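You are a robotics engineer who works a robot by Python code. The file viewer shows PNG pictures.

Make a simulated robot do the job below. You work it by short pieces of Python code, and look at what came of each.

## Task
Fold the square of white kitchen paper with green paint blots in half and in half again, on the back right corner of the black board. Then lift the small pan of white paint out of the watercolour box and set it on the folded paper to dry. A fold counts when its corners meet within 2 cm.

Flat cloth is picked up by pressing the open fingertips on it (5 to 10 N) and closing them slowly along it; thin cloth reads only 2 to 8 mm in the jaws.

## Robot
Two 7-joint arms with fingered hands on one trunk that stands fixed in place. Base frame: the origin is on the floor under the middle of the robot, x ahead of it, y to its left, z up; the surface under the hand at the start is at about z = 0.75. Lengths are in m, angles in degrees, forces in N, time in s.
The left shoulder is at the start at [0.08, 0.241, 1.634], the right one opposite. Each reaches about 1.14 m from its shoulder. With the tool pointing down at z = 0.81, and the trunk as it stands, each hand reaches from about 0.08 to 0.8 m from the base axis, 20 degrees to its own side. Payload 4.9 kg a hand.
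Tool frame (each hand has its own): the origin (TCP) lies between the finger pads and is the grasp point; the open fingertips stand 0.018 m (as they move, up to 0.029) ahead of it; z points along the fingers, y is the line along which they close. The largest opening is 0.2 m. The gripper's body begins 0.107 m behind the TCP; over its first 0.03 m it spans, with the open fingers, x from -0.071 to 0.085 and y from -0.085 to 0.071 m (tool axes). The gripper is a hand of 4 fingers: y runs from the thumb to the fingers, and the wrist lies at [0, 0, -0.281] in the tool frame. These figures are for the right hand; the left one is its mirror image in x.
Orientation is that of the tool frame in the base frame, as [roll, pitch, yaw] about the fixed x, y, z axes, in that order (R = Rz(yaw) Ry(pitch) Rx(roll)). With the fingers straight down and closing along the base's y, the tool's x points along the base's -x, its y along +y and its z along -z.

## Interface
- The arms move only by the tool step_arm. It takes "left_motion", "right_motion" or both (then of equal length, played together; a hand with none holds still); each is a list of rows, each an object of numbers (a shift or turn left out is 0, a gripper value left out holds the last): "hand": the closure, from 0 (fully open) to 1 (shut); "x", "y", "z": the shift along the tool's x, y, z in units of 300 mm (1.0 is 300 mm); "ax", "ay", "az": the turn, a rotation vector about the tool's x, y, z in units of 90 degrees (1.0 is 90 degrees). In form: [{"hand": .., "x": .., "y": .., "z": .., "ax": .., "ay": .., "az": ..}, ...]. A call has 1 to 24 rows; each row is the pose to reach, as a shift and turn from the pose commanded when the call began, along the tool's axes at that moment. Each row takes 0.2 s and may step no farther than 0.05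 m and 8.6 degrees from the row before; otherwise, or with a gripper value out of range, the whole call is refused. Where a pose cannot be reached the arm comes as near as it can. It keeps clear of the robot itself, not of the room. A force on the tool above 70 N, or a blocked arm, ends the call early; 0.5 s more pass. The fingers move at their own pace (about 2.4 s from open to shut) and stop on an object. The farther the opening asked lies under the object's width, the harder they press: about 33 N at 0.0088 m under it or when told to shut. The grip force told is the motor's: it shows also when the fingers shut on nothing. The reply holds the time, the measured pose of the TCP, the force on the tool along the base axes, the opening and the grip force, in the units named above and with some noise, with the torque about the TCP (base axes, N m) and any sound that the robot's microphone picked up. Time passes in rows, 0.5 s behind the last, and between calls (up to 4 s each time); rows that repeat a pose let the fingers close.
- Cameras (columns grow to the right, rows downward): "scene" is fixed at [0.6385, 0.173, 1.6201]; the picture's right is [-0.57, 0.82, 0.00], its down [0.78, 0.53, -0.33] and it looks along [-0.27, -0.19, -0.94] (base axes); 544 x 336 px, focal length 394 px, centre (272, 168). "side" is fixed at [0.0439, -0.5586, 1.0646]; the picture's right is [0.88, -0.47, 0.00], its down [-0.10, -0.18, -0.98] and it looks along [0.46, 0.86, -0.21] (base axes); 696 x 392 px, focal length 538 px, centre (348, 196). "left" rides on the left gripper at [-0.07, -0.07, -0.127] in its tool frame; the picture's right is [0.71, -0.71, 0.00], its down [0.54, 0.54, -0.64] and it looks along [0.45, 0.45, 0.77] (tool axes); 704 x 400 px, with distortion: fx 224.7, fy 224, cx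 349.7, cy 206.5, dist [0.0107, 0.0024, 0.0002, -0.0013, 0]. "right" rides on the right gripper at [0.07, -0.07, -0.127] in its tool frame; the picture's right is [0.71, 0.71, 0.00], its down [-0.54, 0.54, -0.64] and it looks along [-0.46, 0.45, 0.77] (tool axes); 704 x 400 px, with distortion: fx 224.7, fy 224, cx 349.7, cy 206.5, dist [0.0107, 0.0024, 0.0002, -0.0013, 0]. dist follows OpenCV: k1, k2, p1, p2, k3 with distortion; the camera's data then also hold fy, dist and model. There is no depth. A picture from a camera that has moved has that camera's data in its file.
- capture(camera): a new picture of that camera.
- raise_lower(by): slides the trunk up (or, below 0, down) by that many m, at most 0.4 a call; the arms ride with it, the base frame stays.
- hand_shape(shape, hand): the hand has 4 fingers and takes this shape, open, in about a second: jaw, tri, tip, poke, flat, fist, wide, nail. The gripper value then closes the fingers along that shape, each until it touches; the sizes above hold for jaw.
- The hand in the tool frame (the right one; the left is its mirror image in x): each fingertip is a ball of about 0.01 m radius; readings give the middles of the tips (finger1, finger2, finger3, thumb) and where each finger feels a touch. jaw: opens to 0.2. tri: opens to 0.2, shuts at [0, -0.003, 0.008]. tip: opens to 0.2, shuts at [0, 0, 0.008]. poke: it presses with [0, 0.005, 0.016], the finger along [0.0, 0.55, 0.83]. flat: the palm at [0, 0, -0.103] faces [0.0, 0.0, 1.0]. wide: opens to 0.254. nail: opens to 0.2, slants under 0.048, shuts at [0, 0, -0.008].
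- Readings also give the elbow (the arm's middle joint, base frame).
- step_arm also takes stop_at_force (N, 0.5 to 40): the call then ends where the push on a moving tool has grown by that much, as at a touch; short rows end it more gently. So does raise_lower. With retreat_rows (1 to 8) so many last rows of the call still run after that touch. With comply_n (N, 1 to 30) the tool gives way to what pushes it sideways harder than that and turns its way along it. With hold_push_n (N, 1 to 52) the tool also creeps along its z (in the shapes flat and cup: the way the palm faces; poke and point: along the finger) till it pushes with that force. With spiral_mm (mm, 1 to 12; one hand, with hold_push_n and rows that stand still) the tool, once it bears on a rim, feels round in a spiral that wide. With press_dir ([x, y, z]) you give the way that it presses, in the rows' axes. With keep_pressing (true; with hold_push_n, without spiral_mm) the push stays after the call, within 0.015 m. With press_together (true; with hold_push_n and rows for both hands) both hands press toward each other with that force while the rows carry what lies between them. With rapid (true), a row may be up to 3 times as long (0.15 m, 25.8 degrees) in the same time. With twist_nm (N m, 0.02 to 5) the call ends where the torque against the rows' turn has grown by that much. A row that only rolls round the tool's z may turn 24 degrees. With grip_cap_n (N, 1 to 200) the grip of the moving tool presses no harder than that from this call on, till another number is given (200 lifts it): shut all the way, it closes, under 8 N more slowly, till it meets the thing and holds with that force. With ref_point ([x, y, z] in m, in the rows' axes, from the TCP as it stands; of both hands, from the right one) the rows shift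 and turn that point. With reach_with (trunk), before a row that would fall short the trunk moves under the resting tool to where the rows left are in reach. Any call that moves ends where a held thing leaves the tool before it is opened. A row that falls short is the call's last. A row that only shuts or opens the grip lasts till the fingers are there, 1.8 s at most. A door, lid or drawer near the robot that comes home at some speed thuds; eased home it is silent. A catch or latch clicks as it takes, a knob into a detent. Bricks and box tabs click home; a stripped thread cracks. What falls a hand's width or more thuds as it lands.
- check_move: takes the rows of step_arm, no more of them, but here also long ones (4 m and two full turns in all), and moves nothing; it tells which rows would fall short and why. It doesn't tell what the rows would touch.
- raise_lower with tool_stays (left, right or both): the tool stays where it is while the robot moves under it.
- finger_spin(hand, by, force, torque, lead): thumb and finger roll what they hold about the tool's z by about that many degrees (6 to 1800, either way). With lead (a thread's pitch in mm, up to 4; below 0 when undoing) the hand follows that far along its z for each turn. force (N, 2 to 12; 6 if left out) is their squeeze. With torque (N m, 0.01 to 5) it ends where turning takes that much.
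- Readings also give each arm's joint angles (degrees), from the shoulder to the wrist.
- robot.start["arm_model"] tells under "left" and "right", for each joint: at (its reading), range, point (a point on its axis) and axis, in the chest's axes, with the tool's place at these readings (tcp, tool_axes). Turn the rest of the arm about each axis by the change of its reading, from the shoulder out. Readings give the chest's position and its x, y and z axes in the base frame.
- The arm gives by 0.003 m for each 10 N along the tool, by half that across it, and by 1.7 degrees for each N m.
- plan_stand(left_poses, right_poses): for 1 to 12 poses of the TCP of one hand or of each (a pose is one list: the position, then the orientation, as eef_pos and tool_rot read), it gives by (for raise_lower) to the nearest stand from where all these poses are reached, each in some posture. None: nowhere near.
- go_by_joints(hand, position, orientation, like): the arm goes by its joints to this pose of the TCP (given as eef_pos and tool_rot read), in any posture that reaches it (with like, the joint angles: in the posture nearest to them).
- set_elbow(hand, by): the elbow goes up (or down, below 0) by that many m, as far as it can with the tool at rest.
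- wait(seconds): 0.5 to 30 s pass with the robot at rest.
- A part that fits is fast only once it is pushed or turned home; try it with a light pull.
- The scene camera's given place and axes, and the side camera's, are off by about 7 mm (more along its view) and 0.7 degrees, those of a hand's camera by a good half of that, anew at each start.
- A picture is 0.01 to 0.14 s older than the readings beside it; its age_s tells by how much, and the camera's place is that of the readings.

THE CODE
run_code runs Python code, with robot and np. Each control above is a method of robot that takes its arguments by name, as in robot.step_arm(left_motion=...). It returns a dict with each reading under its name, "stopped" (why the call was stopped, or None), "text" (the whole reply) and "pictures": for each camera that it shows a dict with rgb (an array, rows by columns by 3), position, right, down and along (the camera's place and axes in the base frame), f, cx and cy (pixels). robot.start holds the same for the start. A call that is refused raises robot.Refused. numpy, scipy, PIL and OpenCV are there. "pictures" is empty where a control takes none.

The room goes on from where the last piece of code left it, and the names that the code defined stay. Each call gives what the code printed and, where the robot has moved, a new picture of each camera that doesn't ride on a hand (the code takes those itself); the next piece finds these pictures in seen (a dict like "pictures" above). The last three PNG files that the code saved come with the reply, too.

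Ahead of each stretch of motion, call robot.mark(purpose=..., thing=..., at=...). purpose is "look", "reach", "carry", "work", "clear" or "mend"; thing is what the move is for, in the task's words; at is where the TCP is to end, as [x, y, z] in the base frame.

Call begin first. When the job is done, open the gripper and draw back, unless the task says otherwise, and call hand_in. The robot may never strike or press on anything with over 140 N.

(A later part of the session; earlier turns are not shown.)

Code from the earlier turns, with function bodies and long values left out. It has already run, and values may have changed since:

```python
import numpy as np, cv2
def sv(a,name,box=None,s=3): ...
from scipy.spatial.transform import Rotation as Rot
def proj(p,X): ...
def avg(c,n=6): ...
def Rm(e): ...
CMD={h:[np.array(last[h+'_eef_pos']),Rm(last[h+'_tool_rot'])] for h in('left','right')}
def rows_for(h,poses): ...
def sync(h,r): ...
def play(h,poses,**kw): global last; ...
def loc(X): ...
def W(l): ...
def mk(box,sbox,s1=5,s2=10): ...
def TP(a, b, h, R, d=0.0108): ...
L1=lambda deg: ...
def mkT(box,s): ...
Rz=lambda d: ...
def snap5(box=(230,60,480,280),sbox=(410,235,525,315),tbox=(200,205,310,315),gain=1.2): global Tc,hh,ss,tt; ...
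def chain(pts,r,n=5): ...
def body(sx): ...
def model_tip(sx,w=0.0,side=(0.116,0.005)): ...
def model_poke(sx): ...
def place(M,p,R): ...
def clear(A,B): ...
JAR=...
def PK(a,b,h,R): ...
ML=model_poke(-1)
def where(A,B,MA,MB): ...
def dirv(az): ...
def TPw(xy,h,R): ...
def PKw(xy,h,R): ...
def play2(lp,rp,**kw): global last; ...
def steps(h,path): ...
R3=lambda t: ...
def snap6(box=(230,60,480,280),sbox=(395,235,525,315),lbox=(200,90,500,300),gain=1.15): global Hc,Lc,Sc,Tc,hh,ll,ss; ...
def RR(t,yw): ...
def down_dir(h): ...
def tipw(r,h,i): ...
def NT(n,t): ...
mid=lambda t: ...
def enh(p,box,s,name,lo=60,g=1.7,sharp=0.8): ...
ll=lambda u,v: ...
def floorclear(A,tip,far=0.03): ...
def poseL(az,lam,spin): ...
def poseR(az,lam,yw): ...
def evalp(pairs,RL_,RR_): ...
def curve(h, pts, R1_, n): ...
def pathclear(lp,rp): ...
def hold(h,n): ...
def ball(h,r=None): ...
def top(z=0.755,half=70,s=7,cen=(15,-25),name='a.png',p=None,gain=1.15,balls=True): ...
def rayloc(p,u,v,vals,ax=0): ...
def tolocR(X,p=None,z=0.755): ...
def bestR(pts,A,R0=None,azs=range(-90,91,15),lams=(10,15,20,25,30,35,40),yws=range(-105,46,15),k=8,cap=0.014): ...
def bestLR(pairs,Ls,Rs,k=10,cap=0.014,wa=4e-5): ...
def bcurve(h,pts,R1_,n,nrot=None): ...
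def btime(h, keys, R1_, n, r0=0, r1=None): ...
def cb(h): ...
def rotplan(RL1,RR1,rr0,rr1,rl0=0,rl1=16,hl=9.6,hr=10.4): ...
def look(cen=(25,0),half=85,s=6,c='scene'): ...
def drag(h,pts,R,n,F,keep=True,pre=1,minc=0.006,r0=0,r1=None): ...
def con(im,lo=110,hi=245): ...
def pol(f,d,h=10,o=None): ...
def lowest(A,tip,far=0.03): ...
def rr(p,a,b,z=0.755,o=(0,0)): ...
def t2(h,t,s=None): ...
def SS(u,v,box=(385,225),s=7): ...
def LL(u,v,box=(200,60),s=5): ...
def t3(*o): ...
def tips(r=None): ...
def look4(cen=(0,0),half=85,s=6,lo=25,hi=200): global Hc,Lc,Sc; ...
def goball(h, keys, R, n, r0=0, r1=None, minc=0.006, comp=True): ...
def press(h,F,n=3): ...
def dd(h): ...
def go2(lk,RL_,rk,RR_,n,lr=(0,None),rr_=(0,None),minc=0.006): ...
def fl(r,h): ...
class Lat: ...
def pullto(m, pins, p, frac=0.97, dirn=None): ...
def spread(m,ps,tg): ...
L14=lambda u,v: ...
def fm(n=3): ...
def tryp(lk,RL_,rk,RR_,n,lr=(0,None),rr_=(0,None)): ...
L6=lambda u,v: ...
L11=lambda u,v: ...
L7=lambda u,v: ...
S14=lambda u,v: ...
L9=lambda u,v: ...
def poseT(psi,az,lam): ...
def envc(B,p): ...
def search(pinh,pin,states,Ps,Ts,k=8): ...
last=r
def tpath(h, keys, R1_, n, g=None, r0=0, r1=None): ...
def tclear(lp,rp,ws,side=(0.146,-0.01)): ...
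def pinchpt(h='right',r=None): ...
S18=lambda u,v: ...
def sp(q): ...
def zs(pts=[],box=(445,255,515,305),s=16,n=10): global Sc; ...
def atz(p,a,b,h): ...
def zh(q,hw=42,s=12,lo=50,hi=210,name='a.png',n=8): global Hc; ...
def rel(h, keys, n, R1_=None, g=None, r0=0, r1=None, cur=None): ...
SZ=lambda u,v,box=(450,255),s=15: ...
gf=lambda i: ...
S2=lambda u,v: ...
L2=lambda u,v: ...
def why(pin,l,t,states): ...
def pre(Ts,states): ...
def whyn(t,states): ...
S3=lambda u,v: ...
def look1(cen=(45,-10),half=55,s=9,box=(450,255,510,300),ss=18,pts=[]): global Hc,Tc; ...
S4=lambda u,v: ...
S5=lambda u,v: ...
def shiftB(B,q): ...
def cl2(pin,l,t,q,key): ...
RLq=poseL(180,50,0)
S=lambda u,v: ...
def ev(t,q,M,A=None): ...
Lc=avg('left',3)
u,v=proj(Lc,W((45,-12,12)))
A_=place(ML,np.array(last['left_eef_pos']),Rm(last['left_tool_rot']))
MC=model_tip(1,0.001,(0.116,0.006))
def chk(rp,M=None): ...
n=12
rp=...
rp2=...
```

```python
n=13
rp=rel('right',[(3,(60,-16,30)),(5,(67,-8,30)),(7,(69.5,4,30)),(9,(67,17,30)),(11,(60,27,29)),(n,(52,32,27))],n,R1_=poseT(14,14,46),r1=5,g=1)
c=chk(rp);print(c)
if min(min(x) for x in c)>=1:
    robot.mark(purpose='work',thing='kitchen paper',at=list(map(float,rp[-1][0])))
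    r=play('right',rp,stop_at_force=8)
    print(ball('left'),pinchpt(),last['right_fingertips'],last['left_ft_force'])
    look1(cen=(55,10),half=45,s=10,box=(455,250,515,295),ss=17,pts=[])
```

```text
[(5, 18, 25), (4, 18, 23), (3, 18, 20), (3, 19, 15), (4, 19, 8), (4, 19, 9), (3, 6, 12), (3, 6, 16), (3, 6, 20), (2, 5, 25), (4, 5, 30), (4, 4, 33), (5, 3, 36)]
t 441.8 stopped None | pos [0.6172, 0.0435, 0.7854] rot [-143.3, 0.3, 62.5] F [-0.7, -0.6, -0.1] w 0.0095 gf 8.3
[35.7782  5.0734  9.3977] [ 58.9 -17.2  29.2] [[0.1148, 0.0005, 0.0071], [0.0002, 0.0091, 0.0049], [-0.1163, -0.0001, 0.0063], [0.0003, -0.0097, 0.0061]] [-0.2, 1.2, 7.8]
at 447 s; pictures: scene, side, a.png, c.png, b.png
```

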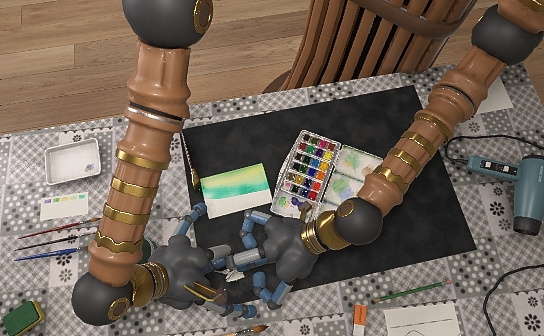

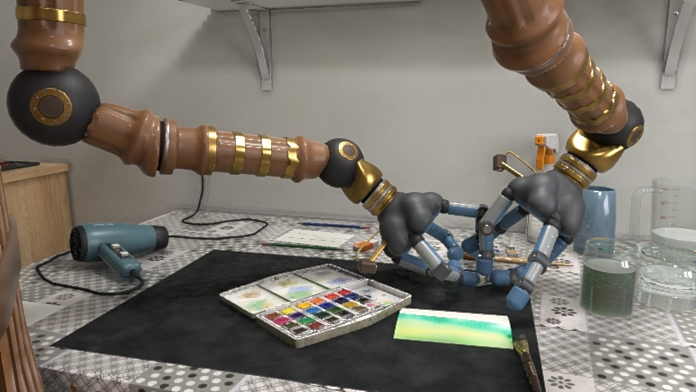

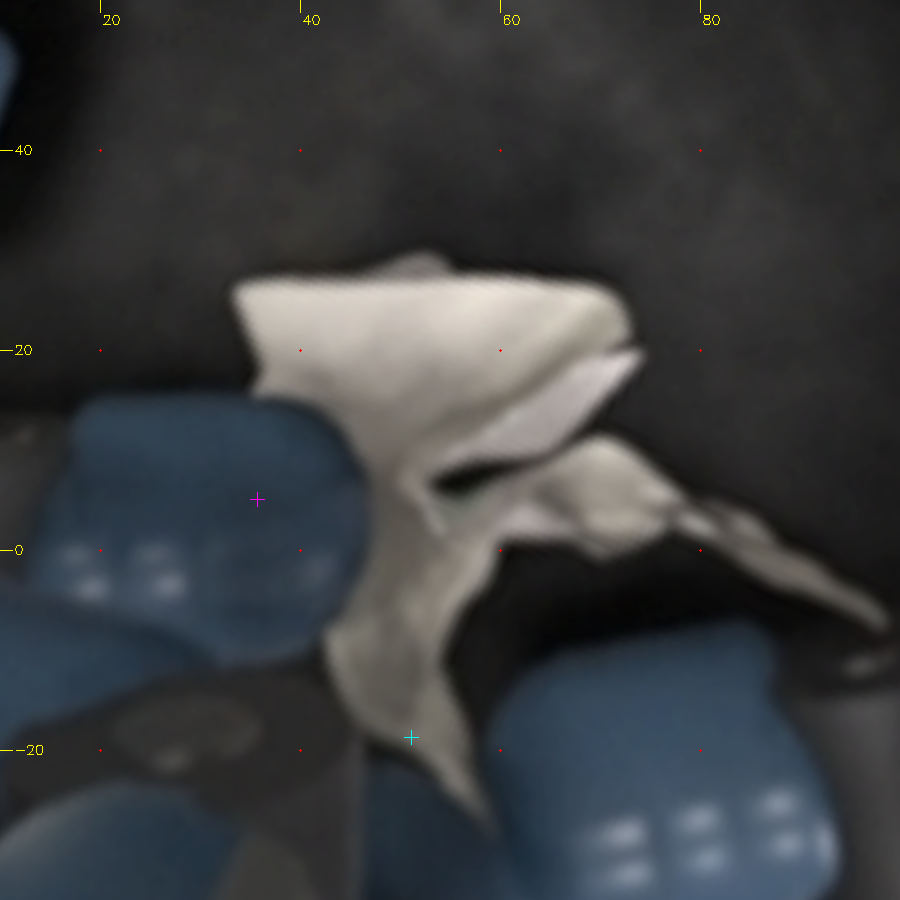

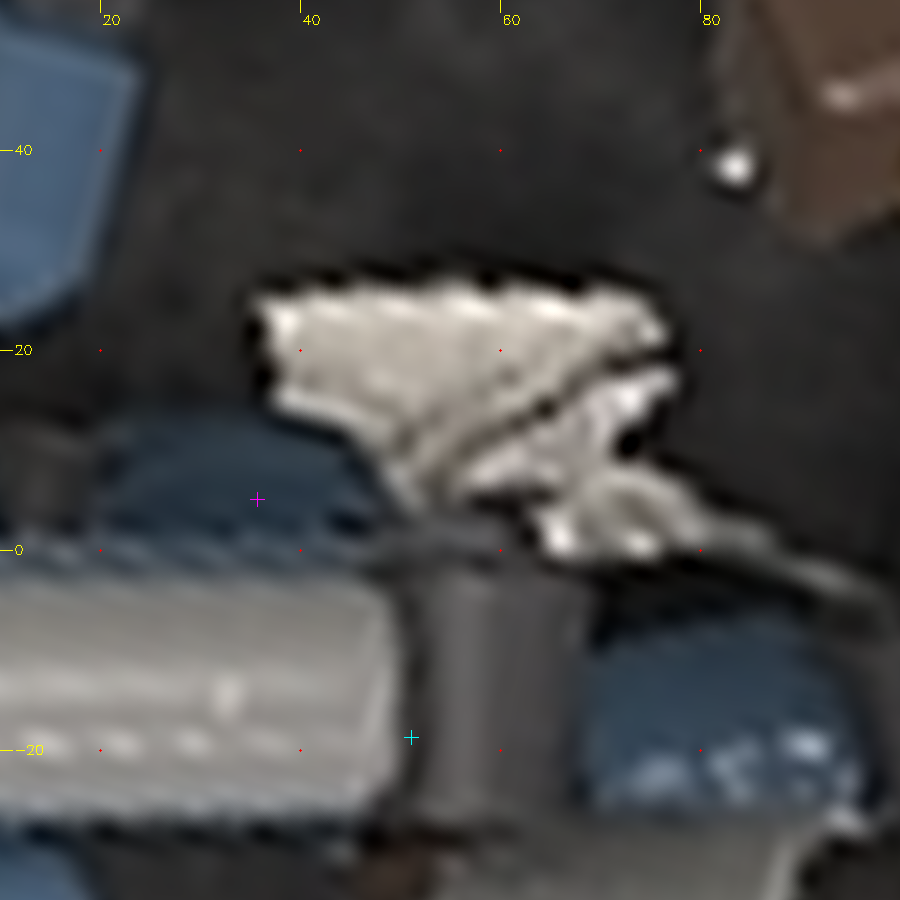

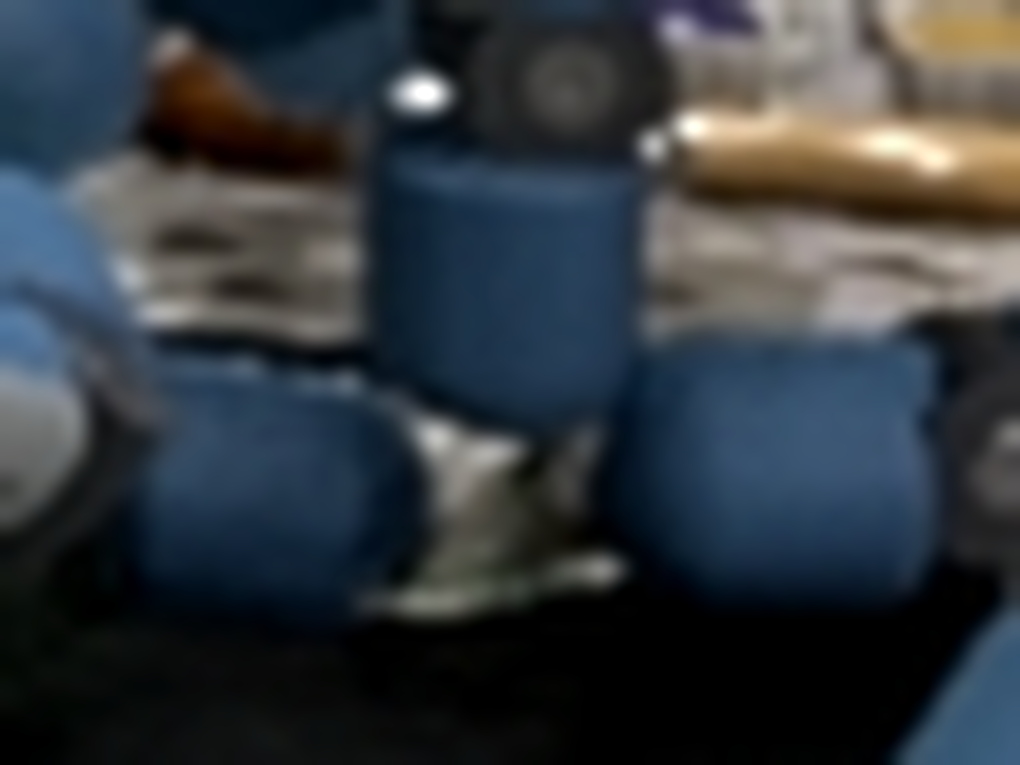

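```python
print(last['text'][:900])
print({k:last[k] for k in last if k not in('pictures','text') and ('joint' in k or 'elbow' in k or 'short' in k or 'row' in k)})
print(robot.start['arm_model']['right'])
```

```text
t: 441.8
left_eef_pos: [0.6058, 0.0812, 0.766]
left_tool_rot: [129.5, 0.2, 50.4]
left_ft_force: [-0.2, 1.2, 7.8]
left_still pressing with: 7
left_torque: [-0.08, -0.04, -0.03]
left_grip_width: 0.0002
left_finger_force: 0.1
left_shape: poke
left_fingertips: [[-0.0329, 0.0003, -0.0385], [0.0003, 0.0337, -0.0386], [0.0338, 0.0001, -0.0392], [-0.0001, 0.0003, 0.0076]]
left_joint angles: [-13.3, -11.2, 7.7, 92.8, 40.5, -43.6, -53.7]
left_elbow: [0.0369, 0.2557, 1.0471]
right_eef_pos: [0.6172, 0.0435, 0.7854]
right_tool_rot: [-143.3, 0.3, 62.5]
right_ft_force: [-0.7, -0.6, -0.1]
right_torque: [0.0, -0.02, 0.02]
right_grip_width: 0.0095
right_finger_force: 8.3
right_shape: tip
right_fingertips: [[0.1148, 0.0005, 0.0071], [0.0002, 0.0091, 0.0049], [-0.1163, -0.0001, 0.0063], [0.0003, -0.0097, 0.0061]]
right_joint angles: [-18.7, 46.5, 9.6, 20.0, 16.2, -94.6, 38.6]
right_elbow: [0.4173, -0.1333, 
{'left_joint angles': [-13.3, -11.2, 7.7, 92.8, 40.5, -43.6, -53.7], 'left_elbow': [0.0369, 0.2557, 1.0471], 'right_joint angles': [-18.7, 46.5, 9.6, 20.0, 16.2, -94.6, 38.6], 'right_elbow': [0.4173, -0.1333, 1.2163], "right joints allow a turn about the tool's z of": [130.0, -210.0]}
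{'at': [-19.53, -2.78, -0.9, 102.59, -0.07, -99.74, -69.58], 'range': [[-107.0, 107.0], [-66.0, 124.0], [-147.0, 147.0], [2.0, 147.0], [-164.0, 164.0], [-115.0, 115.0], [-172.0, 172.0]], 'point': [[0.0757, -0.2419, 0.1105], [0.076, -0.2418, 0.0002], [0.0702, -0.2439, -0.1338], [0.0954, -0.2344, -0.4484], [0.224, -0.1865, -0.4664], [0.4831, -0.09, -0.4179], [0.4834, -0.0899, -0.4879]], 'axis': [[0.0025, 0.0005, -1.0], [0.3344, -0.9424, 0.0003], [-0.0433, -0.0157, -0.9989], [0.3491, -0.9371, -0.0004], [0.923, 0.3437, 0.1729], [0.3488, -0.9372, 0.0009], [0.0039, 0.0005, -1.0]], 'slides': [False, False, False, False, False, False, False], 'tcp': [0.4842, -0.0898, -0.6986], 'tool_axes': [[-1.0, 0.0001, -0.0039], [0.0001, 1.0, 0.0005], [0.0039, 0.0005, -1.0]]}
at 447 s; pictures: none, as the robot has not moved
```

```python
print(last['text'][900:]);print(last.keys())
sync('right',last)
n=10
rp=rel('right',[(2,(66,-9,30)),(4,(69.5,4,30)),(6,(67,17,30)),(8,(60,27,29)),(n,(52,32,27))],n,R1_=poseT(14,14,46),r1=3,g=1)
print(chk(rp))
print(robot.check_move(right_motion=rows_for('right',rp))['text'])
```

```text
1.2163]
right hand out of reach, approached as far as the arm can: row 3 (row 3: the arm is stretched; short by 0.004 m and 3.0 degrees)
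right joints allow a turn about the tool's z of: [130.0, -210.0]
trunk travel left (down, up): [-0.512, 0.328]
chest position: [0.0046, 0.0006, 1.4953]
chest axes: [[1.0, 0.0, -0.0032], [0.0, 1.0, -0.0007], [0.0032, 0.0007, 1.0]]
dict_keys(['stopped', 'text', 't', 'left_eef_pos', 'left_tool_rot', 'left_ft_force', 'left_still pressing with', 'left_torque', 'left_grip_width', 'left_finger_force', 'left_shape', 'left_fingertips', 'left_joint angles', 'left_elbow', 'right_eef_pos', 'right_tool_rot', 'right_ft_force', 'right_torque', 'right_grip_width', 'right_finger_force', 'right_shape', 'right_fingertips', 'right_joint angles', 'right_elbow', 'right hand out of reach, approached as far as the arm can', "right joints allow a turn about the tool's z of", 'trunk travel left (down, up)', 'chest position', 'chest axes', 'pictures'])
[(2, 17, 22), (2, 18, 14), (3, 18, 9), (2, 5, 12), (2, 5, 16), (2, 5, 21), (2, 5, 26), (4, 4, 30), (5, 3, 34), (5, 2, 37)]
right hand would fall short: row 1, 2, 3, 4, 5, 6, 7, 8, 9, 10 (row 1: the arm is stretched; short by 0.005 m and 3.0 degrees; the last pose is in reach with the trunk moved by -0.15 m; with reach_with the robot looks for a place from which the rows are in reach)
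right fingertips at the last pose, as now bent (base frame): [[0.687, 0.191, 0.779], [0.644, 0.083, 0.774], [0.588, -0.018, 0.779], [0.632, 0.089, 0.787]]
at 450 s; pictures: scene, side
```

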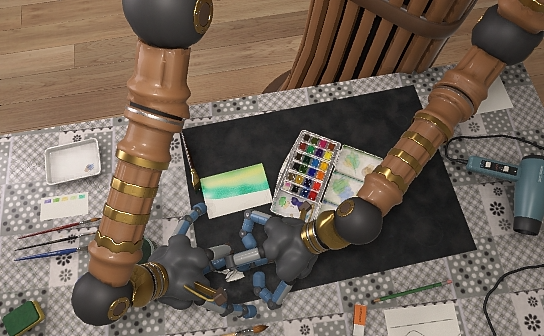

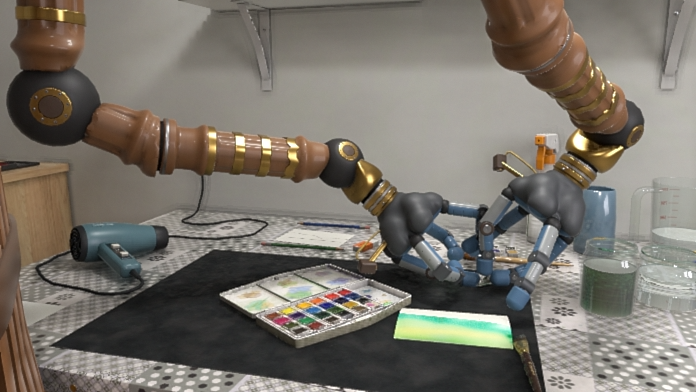

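```python
def pl(p,R): return list(map(float,p))+list(map(float,Rot.from_matrix(R).as_euler('xyz',degrees=True)))
Lp=[pl(*CMD['left']),pl(PK(52,5,10,RLq),RLq),pl(PK(40,22,10,RLq),RLq)]
Rp=[pl(b[0],b[1]) for b in rp[1:]]
print(robot.plan_stand(left_poses=Lp,right_poses=Rp)['text'])
print(CMD['left'][0],last['left_eef_pos'])
```

```text
by: -0.5
[0.6048 0.0817 0.764 ] [0.6058, 0.0812, 0.766]
at 450 s; pictures: scene, side
```

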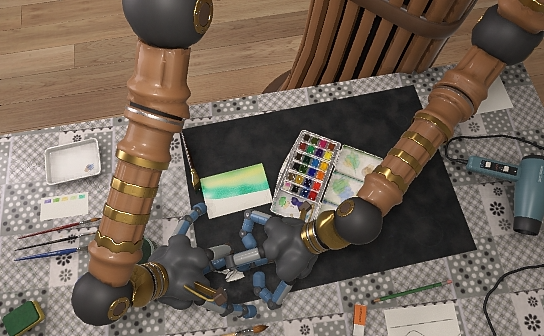

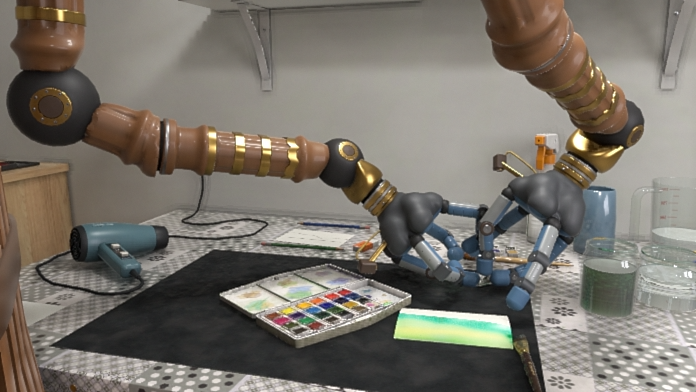

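```python
from scipy.optimize import least_squares
AM=robot.start['arm_model']
def fk(h,q):
    m=AM[h];R=np.eye(3);t=np.zeros(3);pts=[]
    for i in range(7):
        a=np.array(m['axis'][i]);p=np.array(m['point'][i]);Ri=Rot.from_rotvec(a/np.linalg.norm(a)*np.radians(q[i]-m['at'][i])).as_matrix()
        pts.append(R@p+t);t=R@(p-Ri@p)+t;R=R@Ri
    return R@np.array(m['tcp'])+t,R@np.array(m['tool_axes']).T,np.array(pts)
CP=np.array(last['chest position']);CA=np.array(last['chest axes']).T
p,R,pts=fk('right',last['right_joint angles']);print(CP+CA@p,last['right_eef_pos'],np.degrees(Rot.from_matrix((CA@R).T@Rm(last['right_tool_rot'])).magnitude()))
def ik(h,p,R,dz=0,q0=None,mg=3,emin=20):
    rg=np.array(AM[h]['range'],float);lo=rg[:,0]+mg;hi=rg[:,1]-mg;lo[3]=emin
    q0=np.clip(np.array(last[h+'_joint angles'] if q0 is None else q0,float),lo+.1,hi-.1)
    def f(q):
        a,B,_=fk(h,q);return np.r_[(CP+[0,0,dz]+CA@a-p)*1000,np.degrees(Rot.from_matrix(CA@B@R.T).as_rotvec())*3,(q-q0)*0.005]
    s=least_squares(f,q0,bounds=(lo,hi));return np.round(s.x),round(float(np.linalg.norm(s.fun[:6])),1)
for t in [(14,14,46),(5,5,46),(0,0,44),(5,5,40)]:
    R=poseT(*t)
    for dz in(0,-0.1,-0.17,-0.25,-0.35):
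        print(t,dz,[ik('right',TP(*q,R),R,dz) for q in [(69.5,4,27),(60,27,26)]])
for dz in(0,-0.17,-0.25): 
    q,e=ik('left',*CMD['left'],dz);print(q,e,CP+[0,0,dz]+CA@fk('left',q)[2][3])
```

```text
[0.6148 0.0416 0.7877] [0.6172, 0.0435, 0.7854] 0.1120215963722983
(14, 14, 46) 0 [(array([-23.,  49.,  38.,  20.,  -5., -94.,  32.]), 35.8), (array([-25.,  49.,  42.,  20.,  -8., -92.,  33.]), 42.0)]
(14, 14, 46) -0.1 [(array([ -19.,   53.,   21.,   20.,    9., -107.,   37.]), 8.9), (array([ -22.,   54.,   28.,   20.,    4., -105.,   38.]), 15.4)]
(14, 14, 46) -0.17 [(array([  -7.,   52.,  -30.,   33.,   59., -112.,   53.]), 0.0), (array([ -18.,   56.,    4.,   22.,   28., -112.,   44.]), 0.0)]
(14, 14, 46) -0.25 [(array([   4.,   56.,  -54.,   49.,   83., -112.,   66.]), 0.0), (array([  -1.,   57.,  -49.,   43.,   79., -112.,   64.]), 0.0)]
(14, 14, 46) -0.35 [(array([  10.,   63.,  -63.,   58.,   98., -112.,   77.]), 0.0), (array([   6.,   64.,  -61.,   54.,   96., -112.,   76.]), 0.0)]
(5, 5, 46) 0 [(array([-20.,  47.,  36.,  20.,   1., -93.,  38.]), 25.8), (array([-23.,  48.,  39.,  20.,  -1., -91.,  39.]), 31.7)]
(5, 5, 46) -0.1 [(array([ -17.,   50.,   14.,   25.,   21., -107.,   45.]), 0.0), (array([ -19.,   52.,   20.,   20.,   16., -103.,   45.]), 4.4)]
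(5, 5, 46) -0.17 [(array([  -4.,   45.,  -26.,   45.,   58., -112.,   63.]), 0.0), (array([ -11.,   47.,  -13.,   39.,   48., -112.,   60.]), 0.0)]
(5, 5, 46) -0.25 [(array([   6.,   49.,  -45.,   57.,   77., -112.,   75.]), 0.0), (array([   1.,   50.,  -40.,   52.,   73., -112.,   74.]), 0.0)]
(5, 5, 46) -0.35 [(array([  12.,   57.,  -54.,   65.,   91., -112.,   86.]), 0.0), (array([   8.,   57.,  -51.,   62.,   89., -112.,   85.]), 0.0)]
(0, 0, 44) 0 [(array([-19.,  47.,  30.,  20.,   7., -92.,  42.]), 15.7), (array([-22.,  47.,  35.,  20.,   3., -90.,  43.]), 21.6)]
(0, 0, 44) -0.1 [(array([ -19.,   43.,   16.,   39.,   22., -110.,   51.]), 0.0), (array([ -20.,   47.,   16.,   32.,   22., -106.,   51.]), 0.0)]
(0, 0, 44) -0.17 [(array([  -3.,   41.,  -22.,   53.,   55., -112.,   69.]), 0.0), (array([ -10.,   43.,  -12.,   48.,   47., -112.,   66.]), 0.0)]
(0, 0, 44) -0.25 [(array([   7.,   46.,  -40.,   63.,   72., -112.,   81.]), 0.0), (array([   2.,   46.,  -35.,   59.,   69., -112.,   80.]), 0.0)]
(0, 0, 44) -0.35 [(array([  13.,   53.,  -50.,   71.,   86., -112.,   92.]), 0.0), (array([   8.,   53.,  -46.,   67.,   84., -112.,   91.]), 0.0)]
(5, 5, 40) 0 [(array([-20.,  47.,  25.,  20.,   7., -92.,  40.]), 13.3), (array([-23.,  48.,  31.,  20.,   3., -90.,  41.]), 19.5)]
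(5, 5, 40) -0.1 [(array([ -20.,   43.,   14.,   41.,   20., -111.,   49.]), 0.0), (array([ -21.,   47.,   14.,   34.,   20., -107.,   49.]), 0.0)]
(5, 5, 40) -0.17 [(array([  -2.,   42.,  -27.,   54.,   54., -112.,   66.]), 0.0), (array([  -9.,   44.,  -17.,   49.,   47., -112.,   64.]), 0.0)]
(5, 5, 40) -0.25 [(array([   7.,   48.,  -45.,   63.,   72., -112.,   78.]), 0.0), (array([   2.,   48.,  -40.,   59.,   69., -112.,   77.]), 0.0)]
(5, 5, 40) -0.35 [(array([  12.,   56.,  -54.,   71.,   86., -112.,   89.]), 0.0), (array([   8.,   57.,  -51.,   67.,   84., -112.,   88.]), 0.0)]
[-13. -11.   8.  92.  41. -44. -55.] 0.0 [0.0376 0.2564 1.0486]
[-12. -12.   8. 116.  31. -63. -38.] 0.0 [0.0297 0.2573 0.8794]
[-12.  -9.   8. 125.  29. -73. -32.] 0.0 [0.0526 0.2524 0.7972]
at 450 s; pictures: none, as the robot has not moved
```

```python
for t,ex in [((5,5,42),72),((8,8,41),72.5),((8,8,39),74),((10,10,38),75),((3,3,42),72)]:
    n=11
    rp=rel('right',[(2,(ex-6,-12,30)),(4,(ex,-1,30)),(6,(ex-0.5,12,30)),(8,(ex-7,24,29)),(n,(53,32,27))],n,R1_=poseT(*t),r1=4,g=1)
    print(t,chk(rp))
    for dz in(-0.10,-0.13): print('   ',dz,[(lambda x:(int(x[0][3]),int(x[0][5]),int(x[0][2]),x[1]))(ik('right',b[0],b[1],dz)) for b in rp[3:10:2]])
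```

```text
(5, 5, 42) [(2, 17, 19), (2, 18, 14), (2, 18, 12), (3, 5, 13), (2, 5, 15), (2, 5, 18), (2, 5, 21), (3, 4, 26), (4, 3, 29), (5, 3, 33), (5, 2, 36)]
    -0.1 [(40, -111, 14, 0.0), (34, -109, 14, 0.0), (30, -106, 14, 0.0), (29, -105, 14, 0.0)]
    -0.13 [(46, -112, -11, 0.0), (42, -112, 0, 0.0), (39, -112, 13, 0.0), (38, -111, 15, 0.0)]
(8, 8, 41) [(2, 17, 20), (2, 18, 17), (2, 18, 17), (2, 5, 16), (2, 5, 17), (2, 5, 20), (2, 5, 24), (3, 4, 28), (3, 3, 32), (4, 3, 36), (4, 2, 39)]
    -0.1 [(38, -111, 13, 0.0), (32, -108, 13, 0.0), (27, -106, 13, 0.0), (26, -104, 13, 0.0)]
    -0.13 [(45, -112, -13, 0.0), (40, -112, -2, 0.0), (37, -112, 13, 0.0), (36, -111, 13, 0.0)]
(8, 8, 39) [(3, 17, 20), (3, 18, 18), (3, 18, 18), (3, 5, 20), (2, 5, 21), (2, 5, 23), (2, 5, 27), (2, 4, 31), (3, 3, 35), (4, 3, 39), (4, 2, 43)]
    -0.1 [(42, -111, 12, 0.0), (37, -109, 12, 0.0), (33, -107, 12, 0.0), (32, -106, 12, 0.0)]
    -0.13 [(48, -112, -14, 0.0), (44, -112, -4, 0.0), (41, -112, 9, 0.0), (40, -112, 13, 0.0)]
(10, 10, 38) [(3, 17, 21), (4, 18, 20), (3, 18, 21), (3, 5, 21), (3, 5, 22), (2, 5, 25), (2, 5, 29), (2, 4, 34), (3, 3, 38), (3, 3, 42), (3, 2, 46)]
    -0.1 [(41, -111, 12, 0.0), (36, -109, 11, 0.0), (32, -107, 11, 0.0), (31, -106, 11, 0.0)]
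    -0.13 [(48, -112, -15, 0.0), (43, -112, -5, 0.0), (40, -112, 8, 0.0), (40, -112, 12, 0.0)]
(3, 3, 42) [(2, 17, 18), (2, 18, 12), (2, 18, 9), (2, 5, 8), (2, 5, 14), (2, 5, 18), (2, 5, 21), (3, 4, 25), (4, 3, 29), (5, 3, 32), (5, 2, 36)]
    -0.1 [(42, -111, 15, 0.0), (37, -109, 15, 0.0), (33, -107, 15, 0.0), (32, -106, 15, 0.0)]
    -0.13 [(48, -112, -9, 0.0), (44, -112, 0, 0.0), (41, -112, 12, 0.0), (41, -112, 15, 0.0)]
at 450 s; pictures: none, as the robot has not moved
```

```python
robot.mark(purpose='work',thing='kitchen paper',at=list(map(float,rp[-1][0])))
last=robot.raise_lower(by=-0.10,tool_stays='both');print(last['text'])
sync('right',last)
print(ball('left'),pinchpt())
CP=np.array(last['chest position']);CA=np.array(last['chest axes']).T
A_=place(ML,np.array(last['left_eef_pos']),Rm(last['left_tool_rot']))
t,ex=(5,5,42),72;n=11
rp=rel('right',[(2,(ex-6,-12,30)),(4,(ex,-1,30)),(6,(ex-0.5,12,30)),(8,(ex-7,24,29)),(n,(53,32,27))],n,R1_=poseT(*t),r1=4,g=1)
print(chk(rp));print(robot.check_move(right_motion=rows_for('right',rp))['text'])
```

```text
t: 452.9
left_eef_pos: [0.6058, 0.0815, 0.7662]
left_tool_rot: [129.6, 0.1, 50.3]
left_ft_force: [-1.9, -0.4, 6.9]
left_still pressing with: 7
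left_torque: [-0.07, -0.01, -0.02]
left_grip_width: 0.0002
left_finger_force: 0.1
left_shape: poke
left_fingertips: [[-0.0329, 0.0003, -0.0385], [0.0003, 0.0337, -0.0386], [0.0338, 0.0001, -0.0392], [-0.0001, 0.0003, 0.0076]]
left_joint angles: [-12.5, -12.7, 7.2, 107.9, 33.8, -54.6, -43.4]
left_elbow: [0.0218, 0.2579, 0.9526]
right_eef_pos: [0.6166, 0.0424, 0.7871]
right_tool_rot: [-143.1, 0.2, 62.5]
right_ft_force: [0.2, 0.9, -0.5]
right_torque: [-0.01, 0.01, -0.02]
right_grip_width: 0.0095
right_finger_force: 8.6
right_shape: tip
right_fingertips: [[0.1148, 0.0005, 0.0071], [0.0002, 0.0091, 0.0049], [-0.1163, -0.0001, 0.0063], [0.0003, -0.0097, 0.0061]]
right_joint angles: [-20.5, 37.0, 7.9, 52.1, 21.5, -115.5, 47.6]
right_elbow: [0.3685, -0.1382, 1.0619]
trunk travel left (down, up): [-0.412, 0.428]
chest position: [0.0042, 0.0004, 1.3961]
chest axes: [[1.0, 0.0001, -0.003], [-0.0001, 1.0, -0.0006], [0.003, 0.0006, 1.0]]
[35.5799  5.303   9.5869] [ 59.2 -18.4  30.9]
[(3, 18, 18), (2, 18, 14), (2, 18, 12), (2, 5, 13), (2, 5, 15), (2, 5, 18), (2, 5, 22), (2, 4, 26), (3, 3, 29), (4, 3, 33), (4, 2, 36)]
every row is in reach
right fingertips at the last pose, as now bent (base frame): [[0.704, 0.182, 0.777], [0.645, 0.082, 0.772], [0.574, -0.009, 0.777], [0.633, 0.091, 0.784]]
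at 453 s; pictures: scene, side
```

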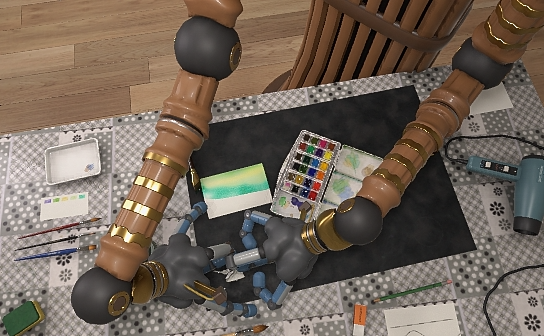

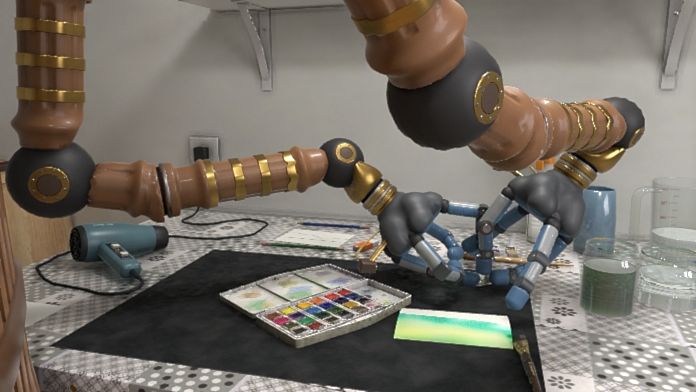

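```python
rp=rel('right',[(2,(ex-6,-12,30.5)),(4,(ex+0.5,-1,30)),(6,(ex,12,30)),(8,(ex-7,24,29)),(n,(53,32,27))],n,R1_=poseT(8,4,42),r1=4,g=1)
c=chk(rp);print(c);tx=robot.check_move(right_motion=rows_for('right',rp))['text'];print(tx[:60])
if min(min(x) for x in c)>=1 and tx.startswith('every'):
    r=play('right',rp,stop_at_force=8)
    if np.linalg.norm(np.array(r['right_eef_pos'])-rp[-1][0])>0.004: sync('right',r);print('short');print(r['text'][-700:])
    print(ball('left'),pinchpt(),last['right_fingertips'],last['left_ft_force'])
    look1(cen=(55,10),half=45,s=10,box=(455,250,515,295),ss=17,pts=[])
```

```text
[(3, 18, 19), (3, 16, 15), (3, 14, 13), (4, 10, 11), (3, 10, 12), (2, 10, 14), (1, 10, 18), (1, 9, 23), (2, 9, 26), (2, 8, 30), (2, 7, 33)]
every row is in reach
right fingertips at the last pose, as 
t 457.2 stopped None | pos [0.6423, 0.0837, 0.783] rot [-138.1, -2.7, 57.8] F [-0.1, -0.2, -0.5] w 0.0094 gf 8.4
[36.4703  5.7969  7.9996] [52.5 30.2 27.1] [[0.1148, 0.0005, 0.0071], [0.0002, 0.0091, 0.0049], [-0.1163, -0.0001, 0.0063], [0.0003, -0.0097, 0.0061]] [0.5, 0.1, 7.9]
at 460 s; pictures: scene, side, a.png, c.png, b.png
```

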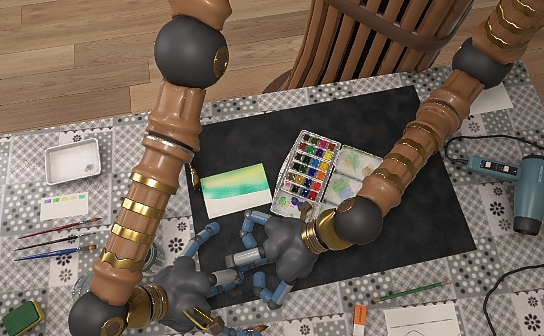

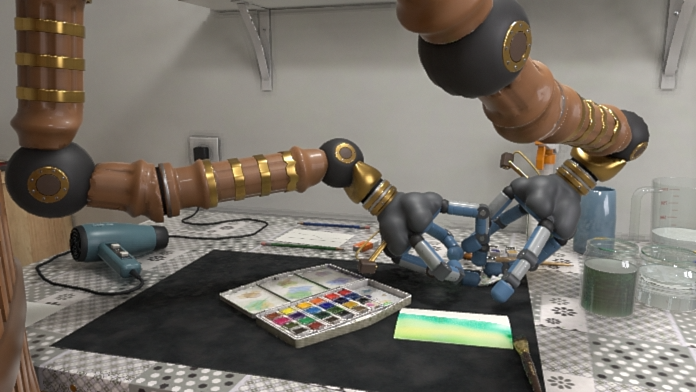

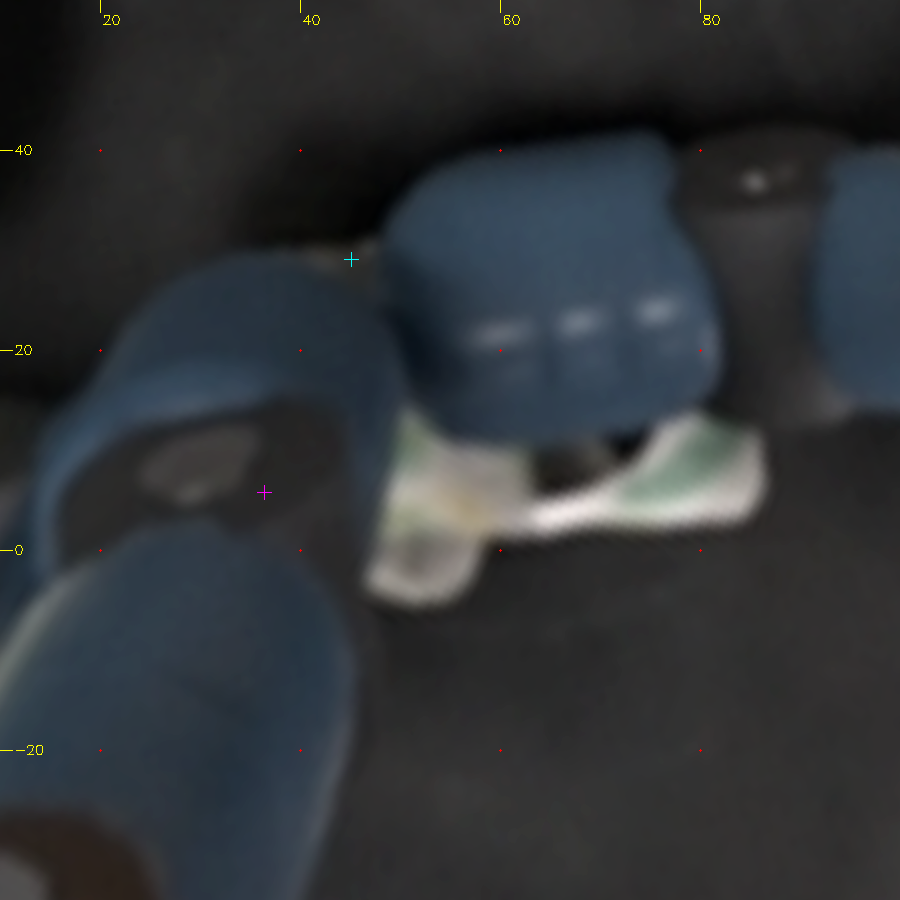

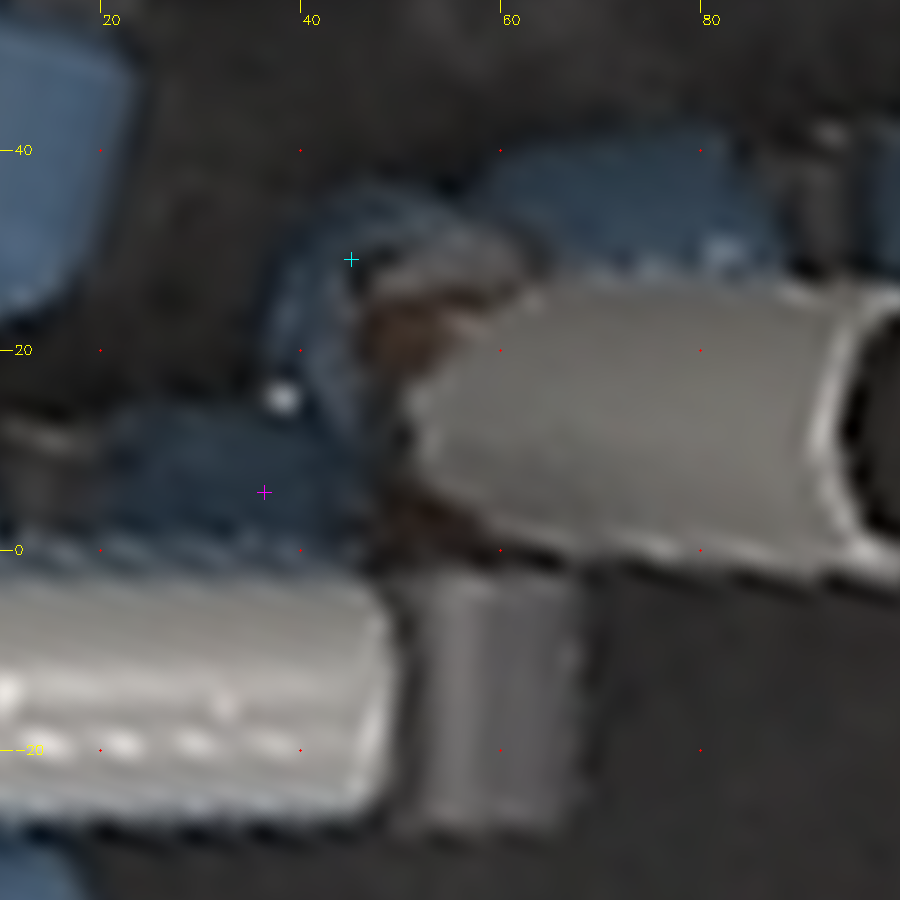

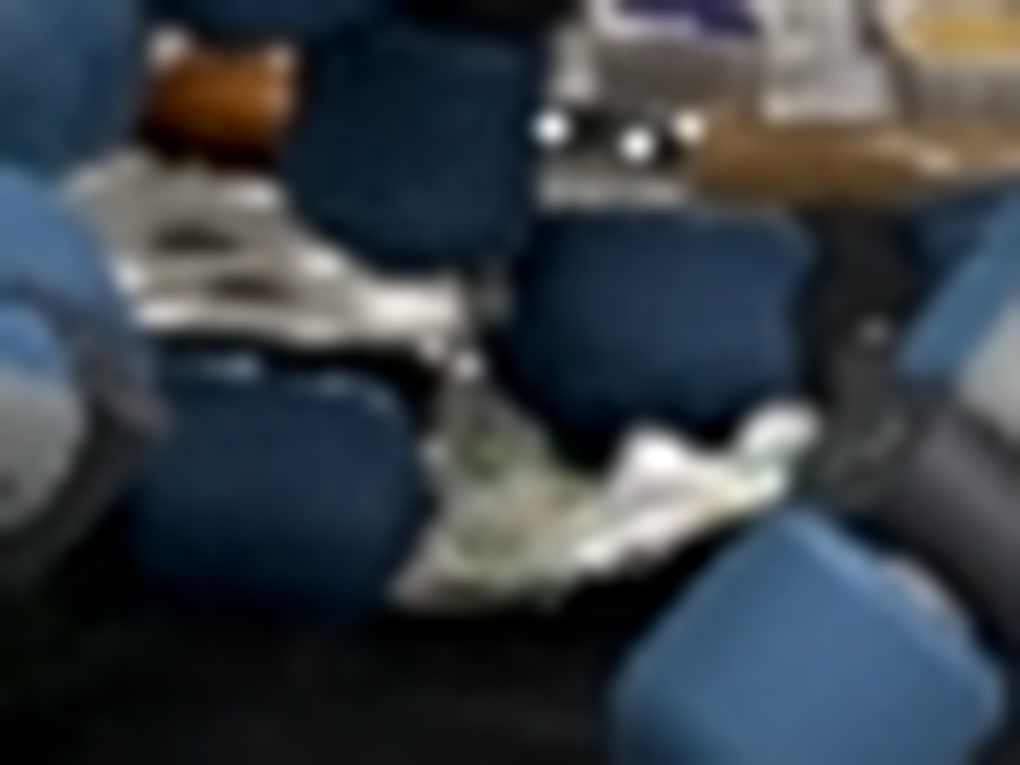

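```python
n=4
rp=rel('right',[(2,(49,32,22)),(n,(48,30,16.5))],n,R1_=poseT(8,4,38),g=1)
c=chk(rp);print(c)
print(robot.check_move(right_motion=rows_for('right',rp))['text'])
for q in [(36,5,22),(40,2,30),(48,0,28),(50,0,10),(58,0,12),(62,2,12),(50,5,10)]:
    A=place(ML,PK(*q,RLq),RLq);print(q,round(clear(A,place(MC,rp[-1][0],rp[-1][1]))*1000,1))
```

```text
[(2, 5, 36), (2, 2, 38), (2, -1, 39), (0, -4, 39)]
every row is in reach
right fingertips at the last pose, as now bent (base frame): [[0.697, 0.187, 0.771], [0.642, 0.085, 0.762], [0.574, -0.009, 0.762], [0.629, 0.093, 0.773]]
(36, 5, 22) 0.5
(40, 2, 30) 3.5
(48, 0, 28) 4.7
(50, 0, 10) 1.3
(58, 0, 12) -6.6
(62, 2, 12) -9.8
(50, 5, 10) 0.7
at 460 s; pictures: scene, side
```

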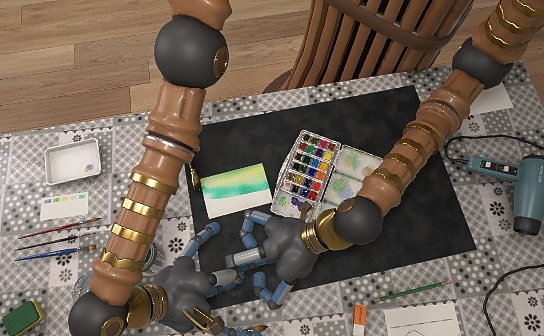

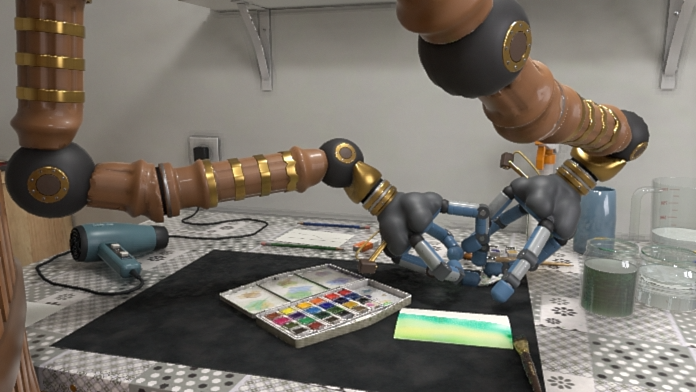

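```python
n=7
rp=rel('right',[(3,(50,33,20)),(n,(48,33,19))],n,R1_=poseT(8,6,40),r1=3,g=1)
lp=rel('left',[(1,(36.4,5.7,8.5)),(2,(35,4,14)),(4,(35,1,27)),(n,(47,-1,27))],n,cur=ball('left'))
print(*tclear(lp,rp,[0.001]*n,side=(0.116,0.006)),sep='\n')
tx=robot.check_move(left_motion=rows_for('left',lp),right_motion=rows_for('right',rp))['text'];print(tx)
```

```text
[0.003 0.007 0.01  0.011 0.012 0.011 0.005]
[ 0.001 -0.    -0.003 -0.003 -0.003 -0.004 -0.004]
every row is in reach
left fingertips at the last pose, as now bent (base frame): [[0.564, 0.062, 0.808], [0.603, 0.075, 0.834], [0.608, 0.115, 0.807], [0.614, 0.065, 0.777]]
right fingertips at the last pose, as now bent (base frame): [[0.698, 0.19, 0.771], [0.644, 0.088, 0.764], [0.577, -0.007, 0.766], [0.631, 0.096, 0.776]]
at 460 s; pictures: scene, side
```

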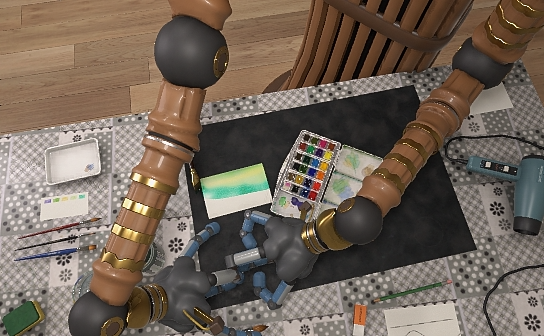

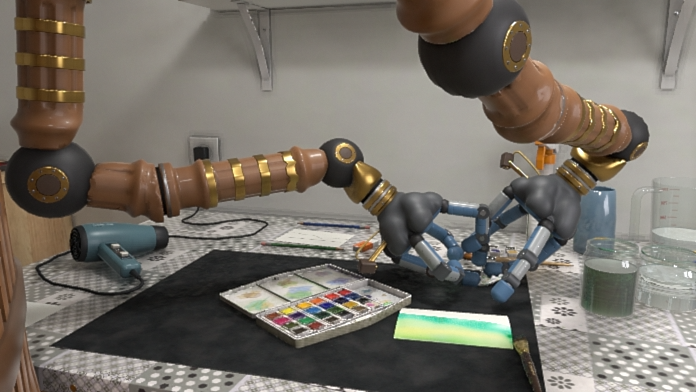

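```python
P0=robot.start['pictures']['scene']
top(cen=(60,110),half=90,s=5,p=P0,name='c.png',gain=1.0)
top(cen=(60,110),half=90,s=5,p=avg('right',1),name='a.png',gain=1.0)
print(loc(np.array([0.698,0.19,0.771])),loc(np.array([0.577,-0.007,0.766])))
```

```text
[ 32.0958 147.8111  19.    ] [ 63.3402 -81.2605  14.    ]
at 460 s; pictures: c.png, a.png
```

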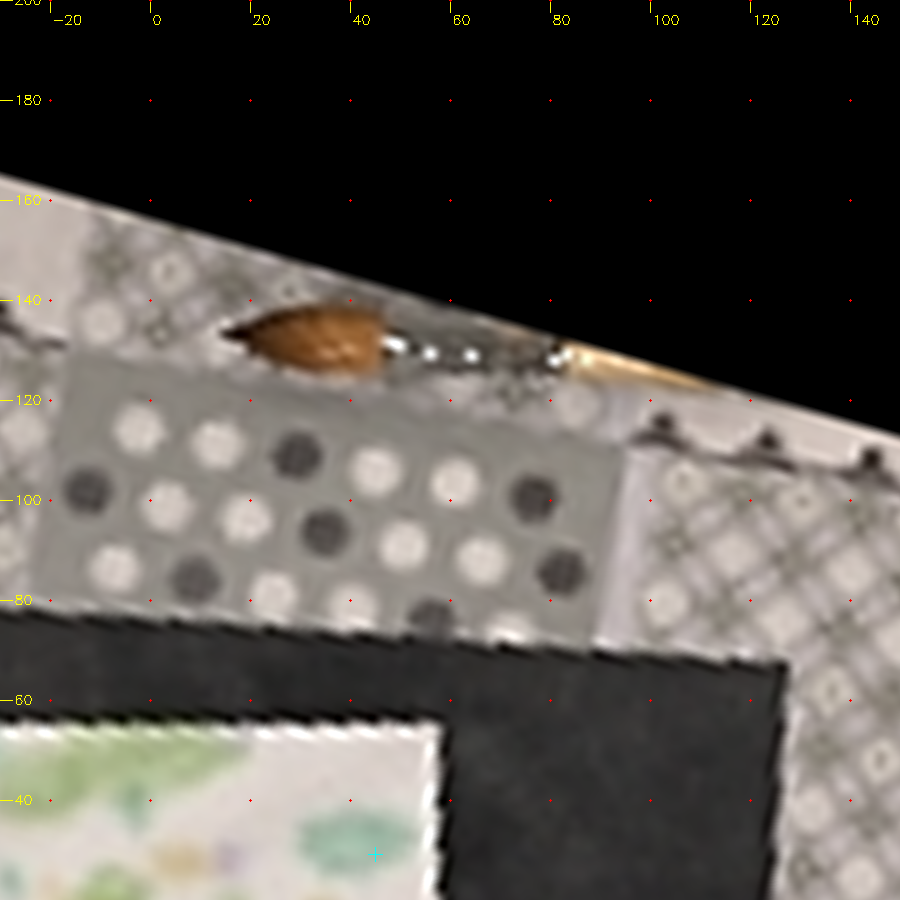

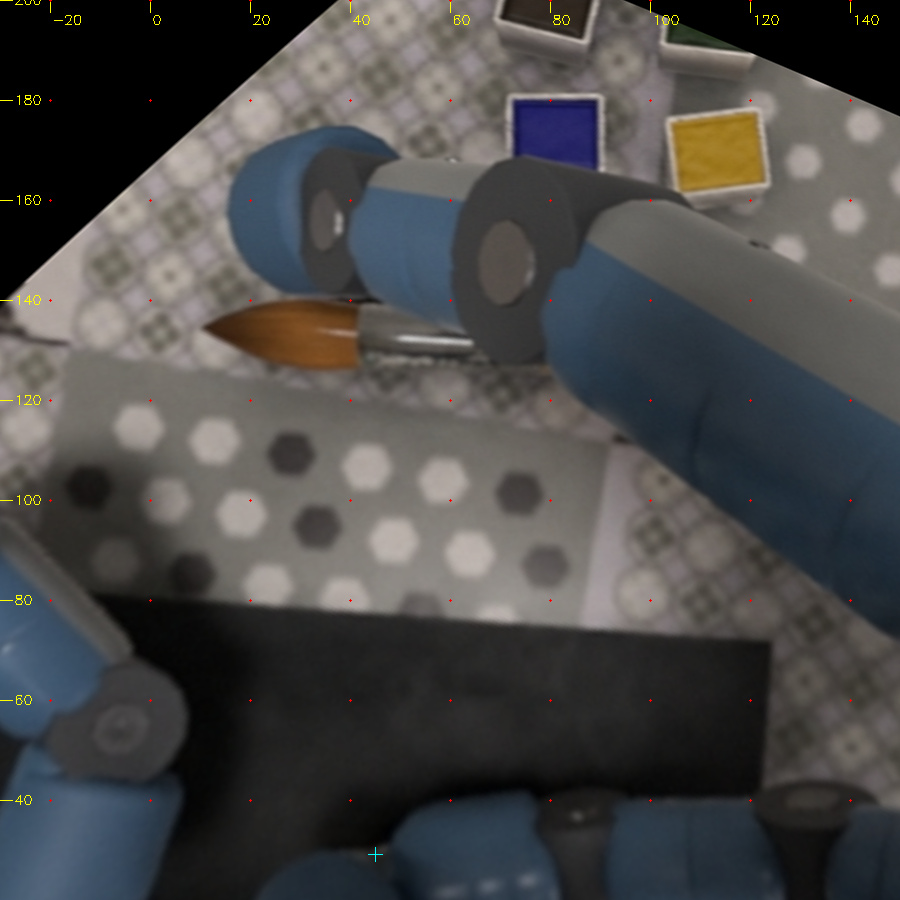

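```python
n=7
rp=rel('right',[(3,(50,33,22)),(n,(48,33,21))],n,R1_=poseT(8,5,40),r1=3,g=1)
lp=rel('left',[(1,(36.4,5.7,8.5)),(2,(35,4,14)),(4,(35,1,27)),(n,(46,-1,27))],n,cur=ball('left'))
print(*tclear(lp,rp,[0.001]*n,side=(0.116,0.006)),sep='\n')
robot.mark(purpose='work',thing='kitchen paper',at=list(map(float,PK(50,0,10,RLq))))
r=play2(lp,rp)
print(ball('left'),pinchpt())
look1(cen=(55,10),half=45,s=10,box=(455,250,515,295),ss=17,pts=[(50,0,0),(50,0,10),(40,0,0),(60,0,0)])
```

```text
[0.003 0.007 0.009 0.011 0.011 0.011 0.006]
[ 0.001  0.002  0.001  0.    -0.    -0.    -0.   ]
t 461.5 stopped None | pos [0.6085, 0.0689, 0.7835] rot [129.6, 0.3, 50.2] F [-0.1, 0.4, 0.0] w 0.0002 gf 0.1
t 461.5 stopped None | pos [0.6424, 0.0895, 0.7746] rot [-140.2, -2.0, 57.9] F [0.2, 1.0, -1.1] w 0.0094 gf 8.8
[45.8528 -2.0639 26.3338] [49.  34.7 18.6]
at 467 s; pictures: scene, side, a.png, c.png, b.png
```

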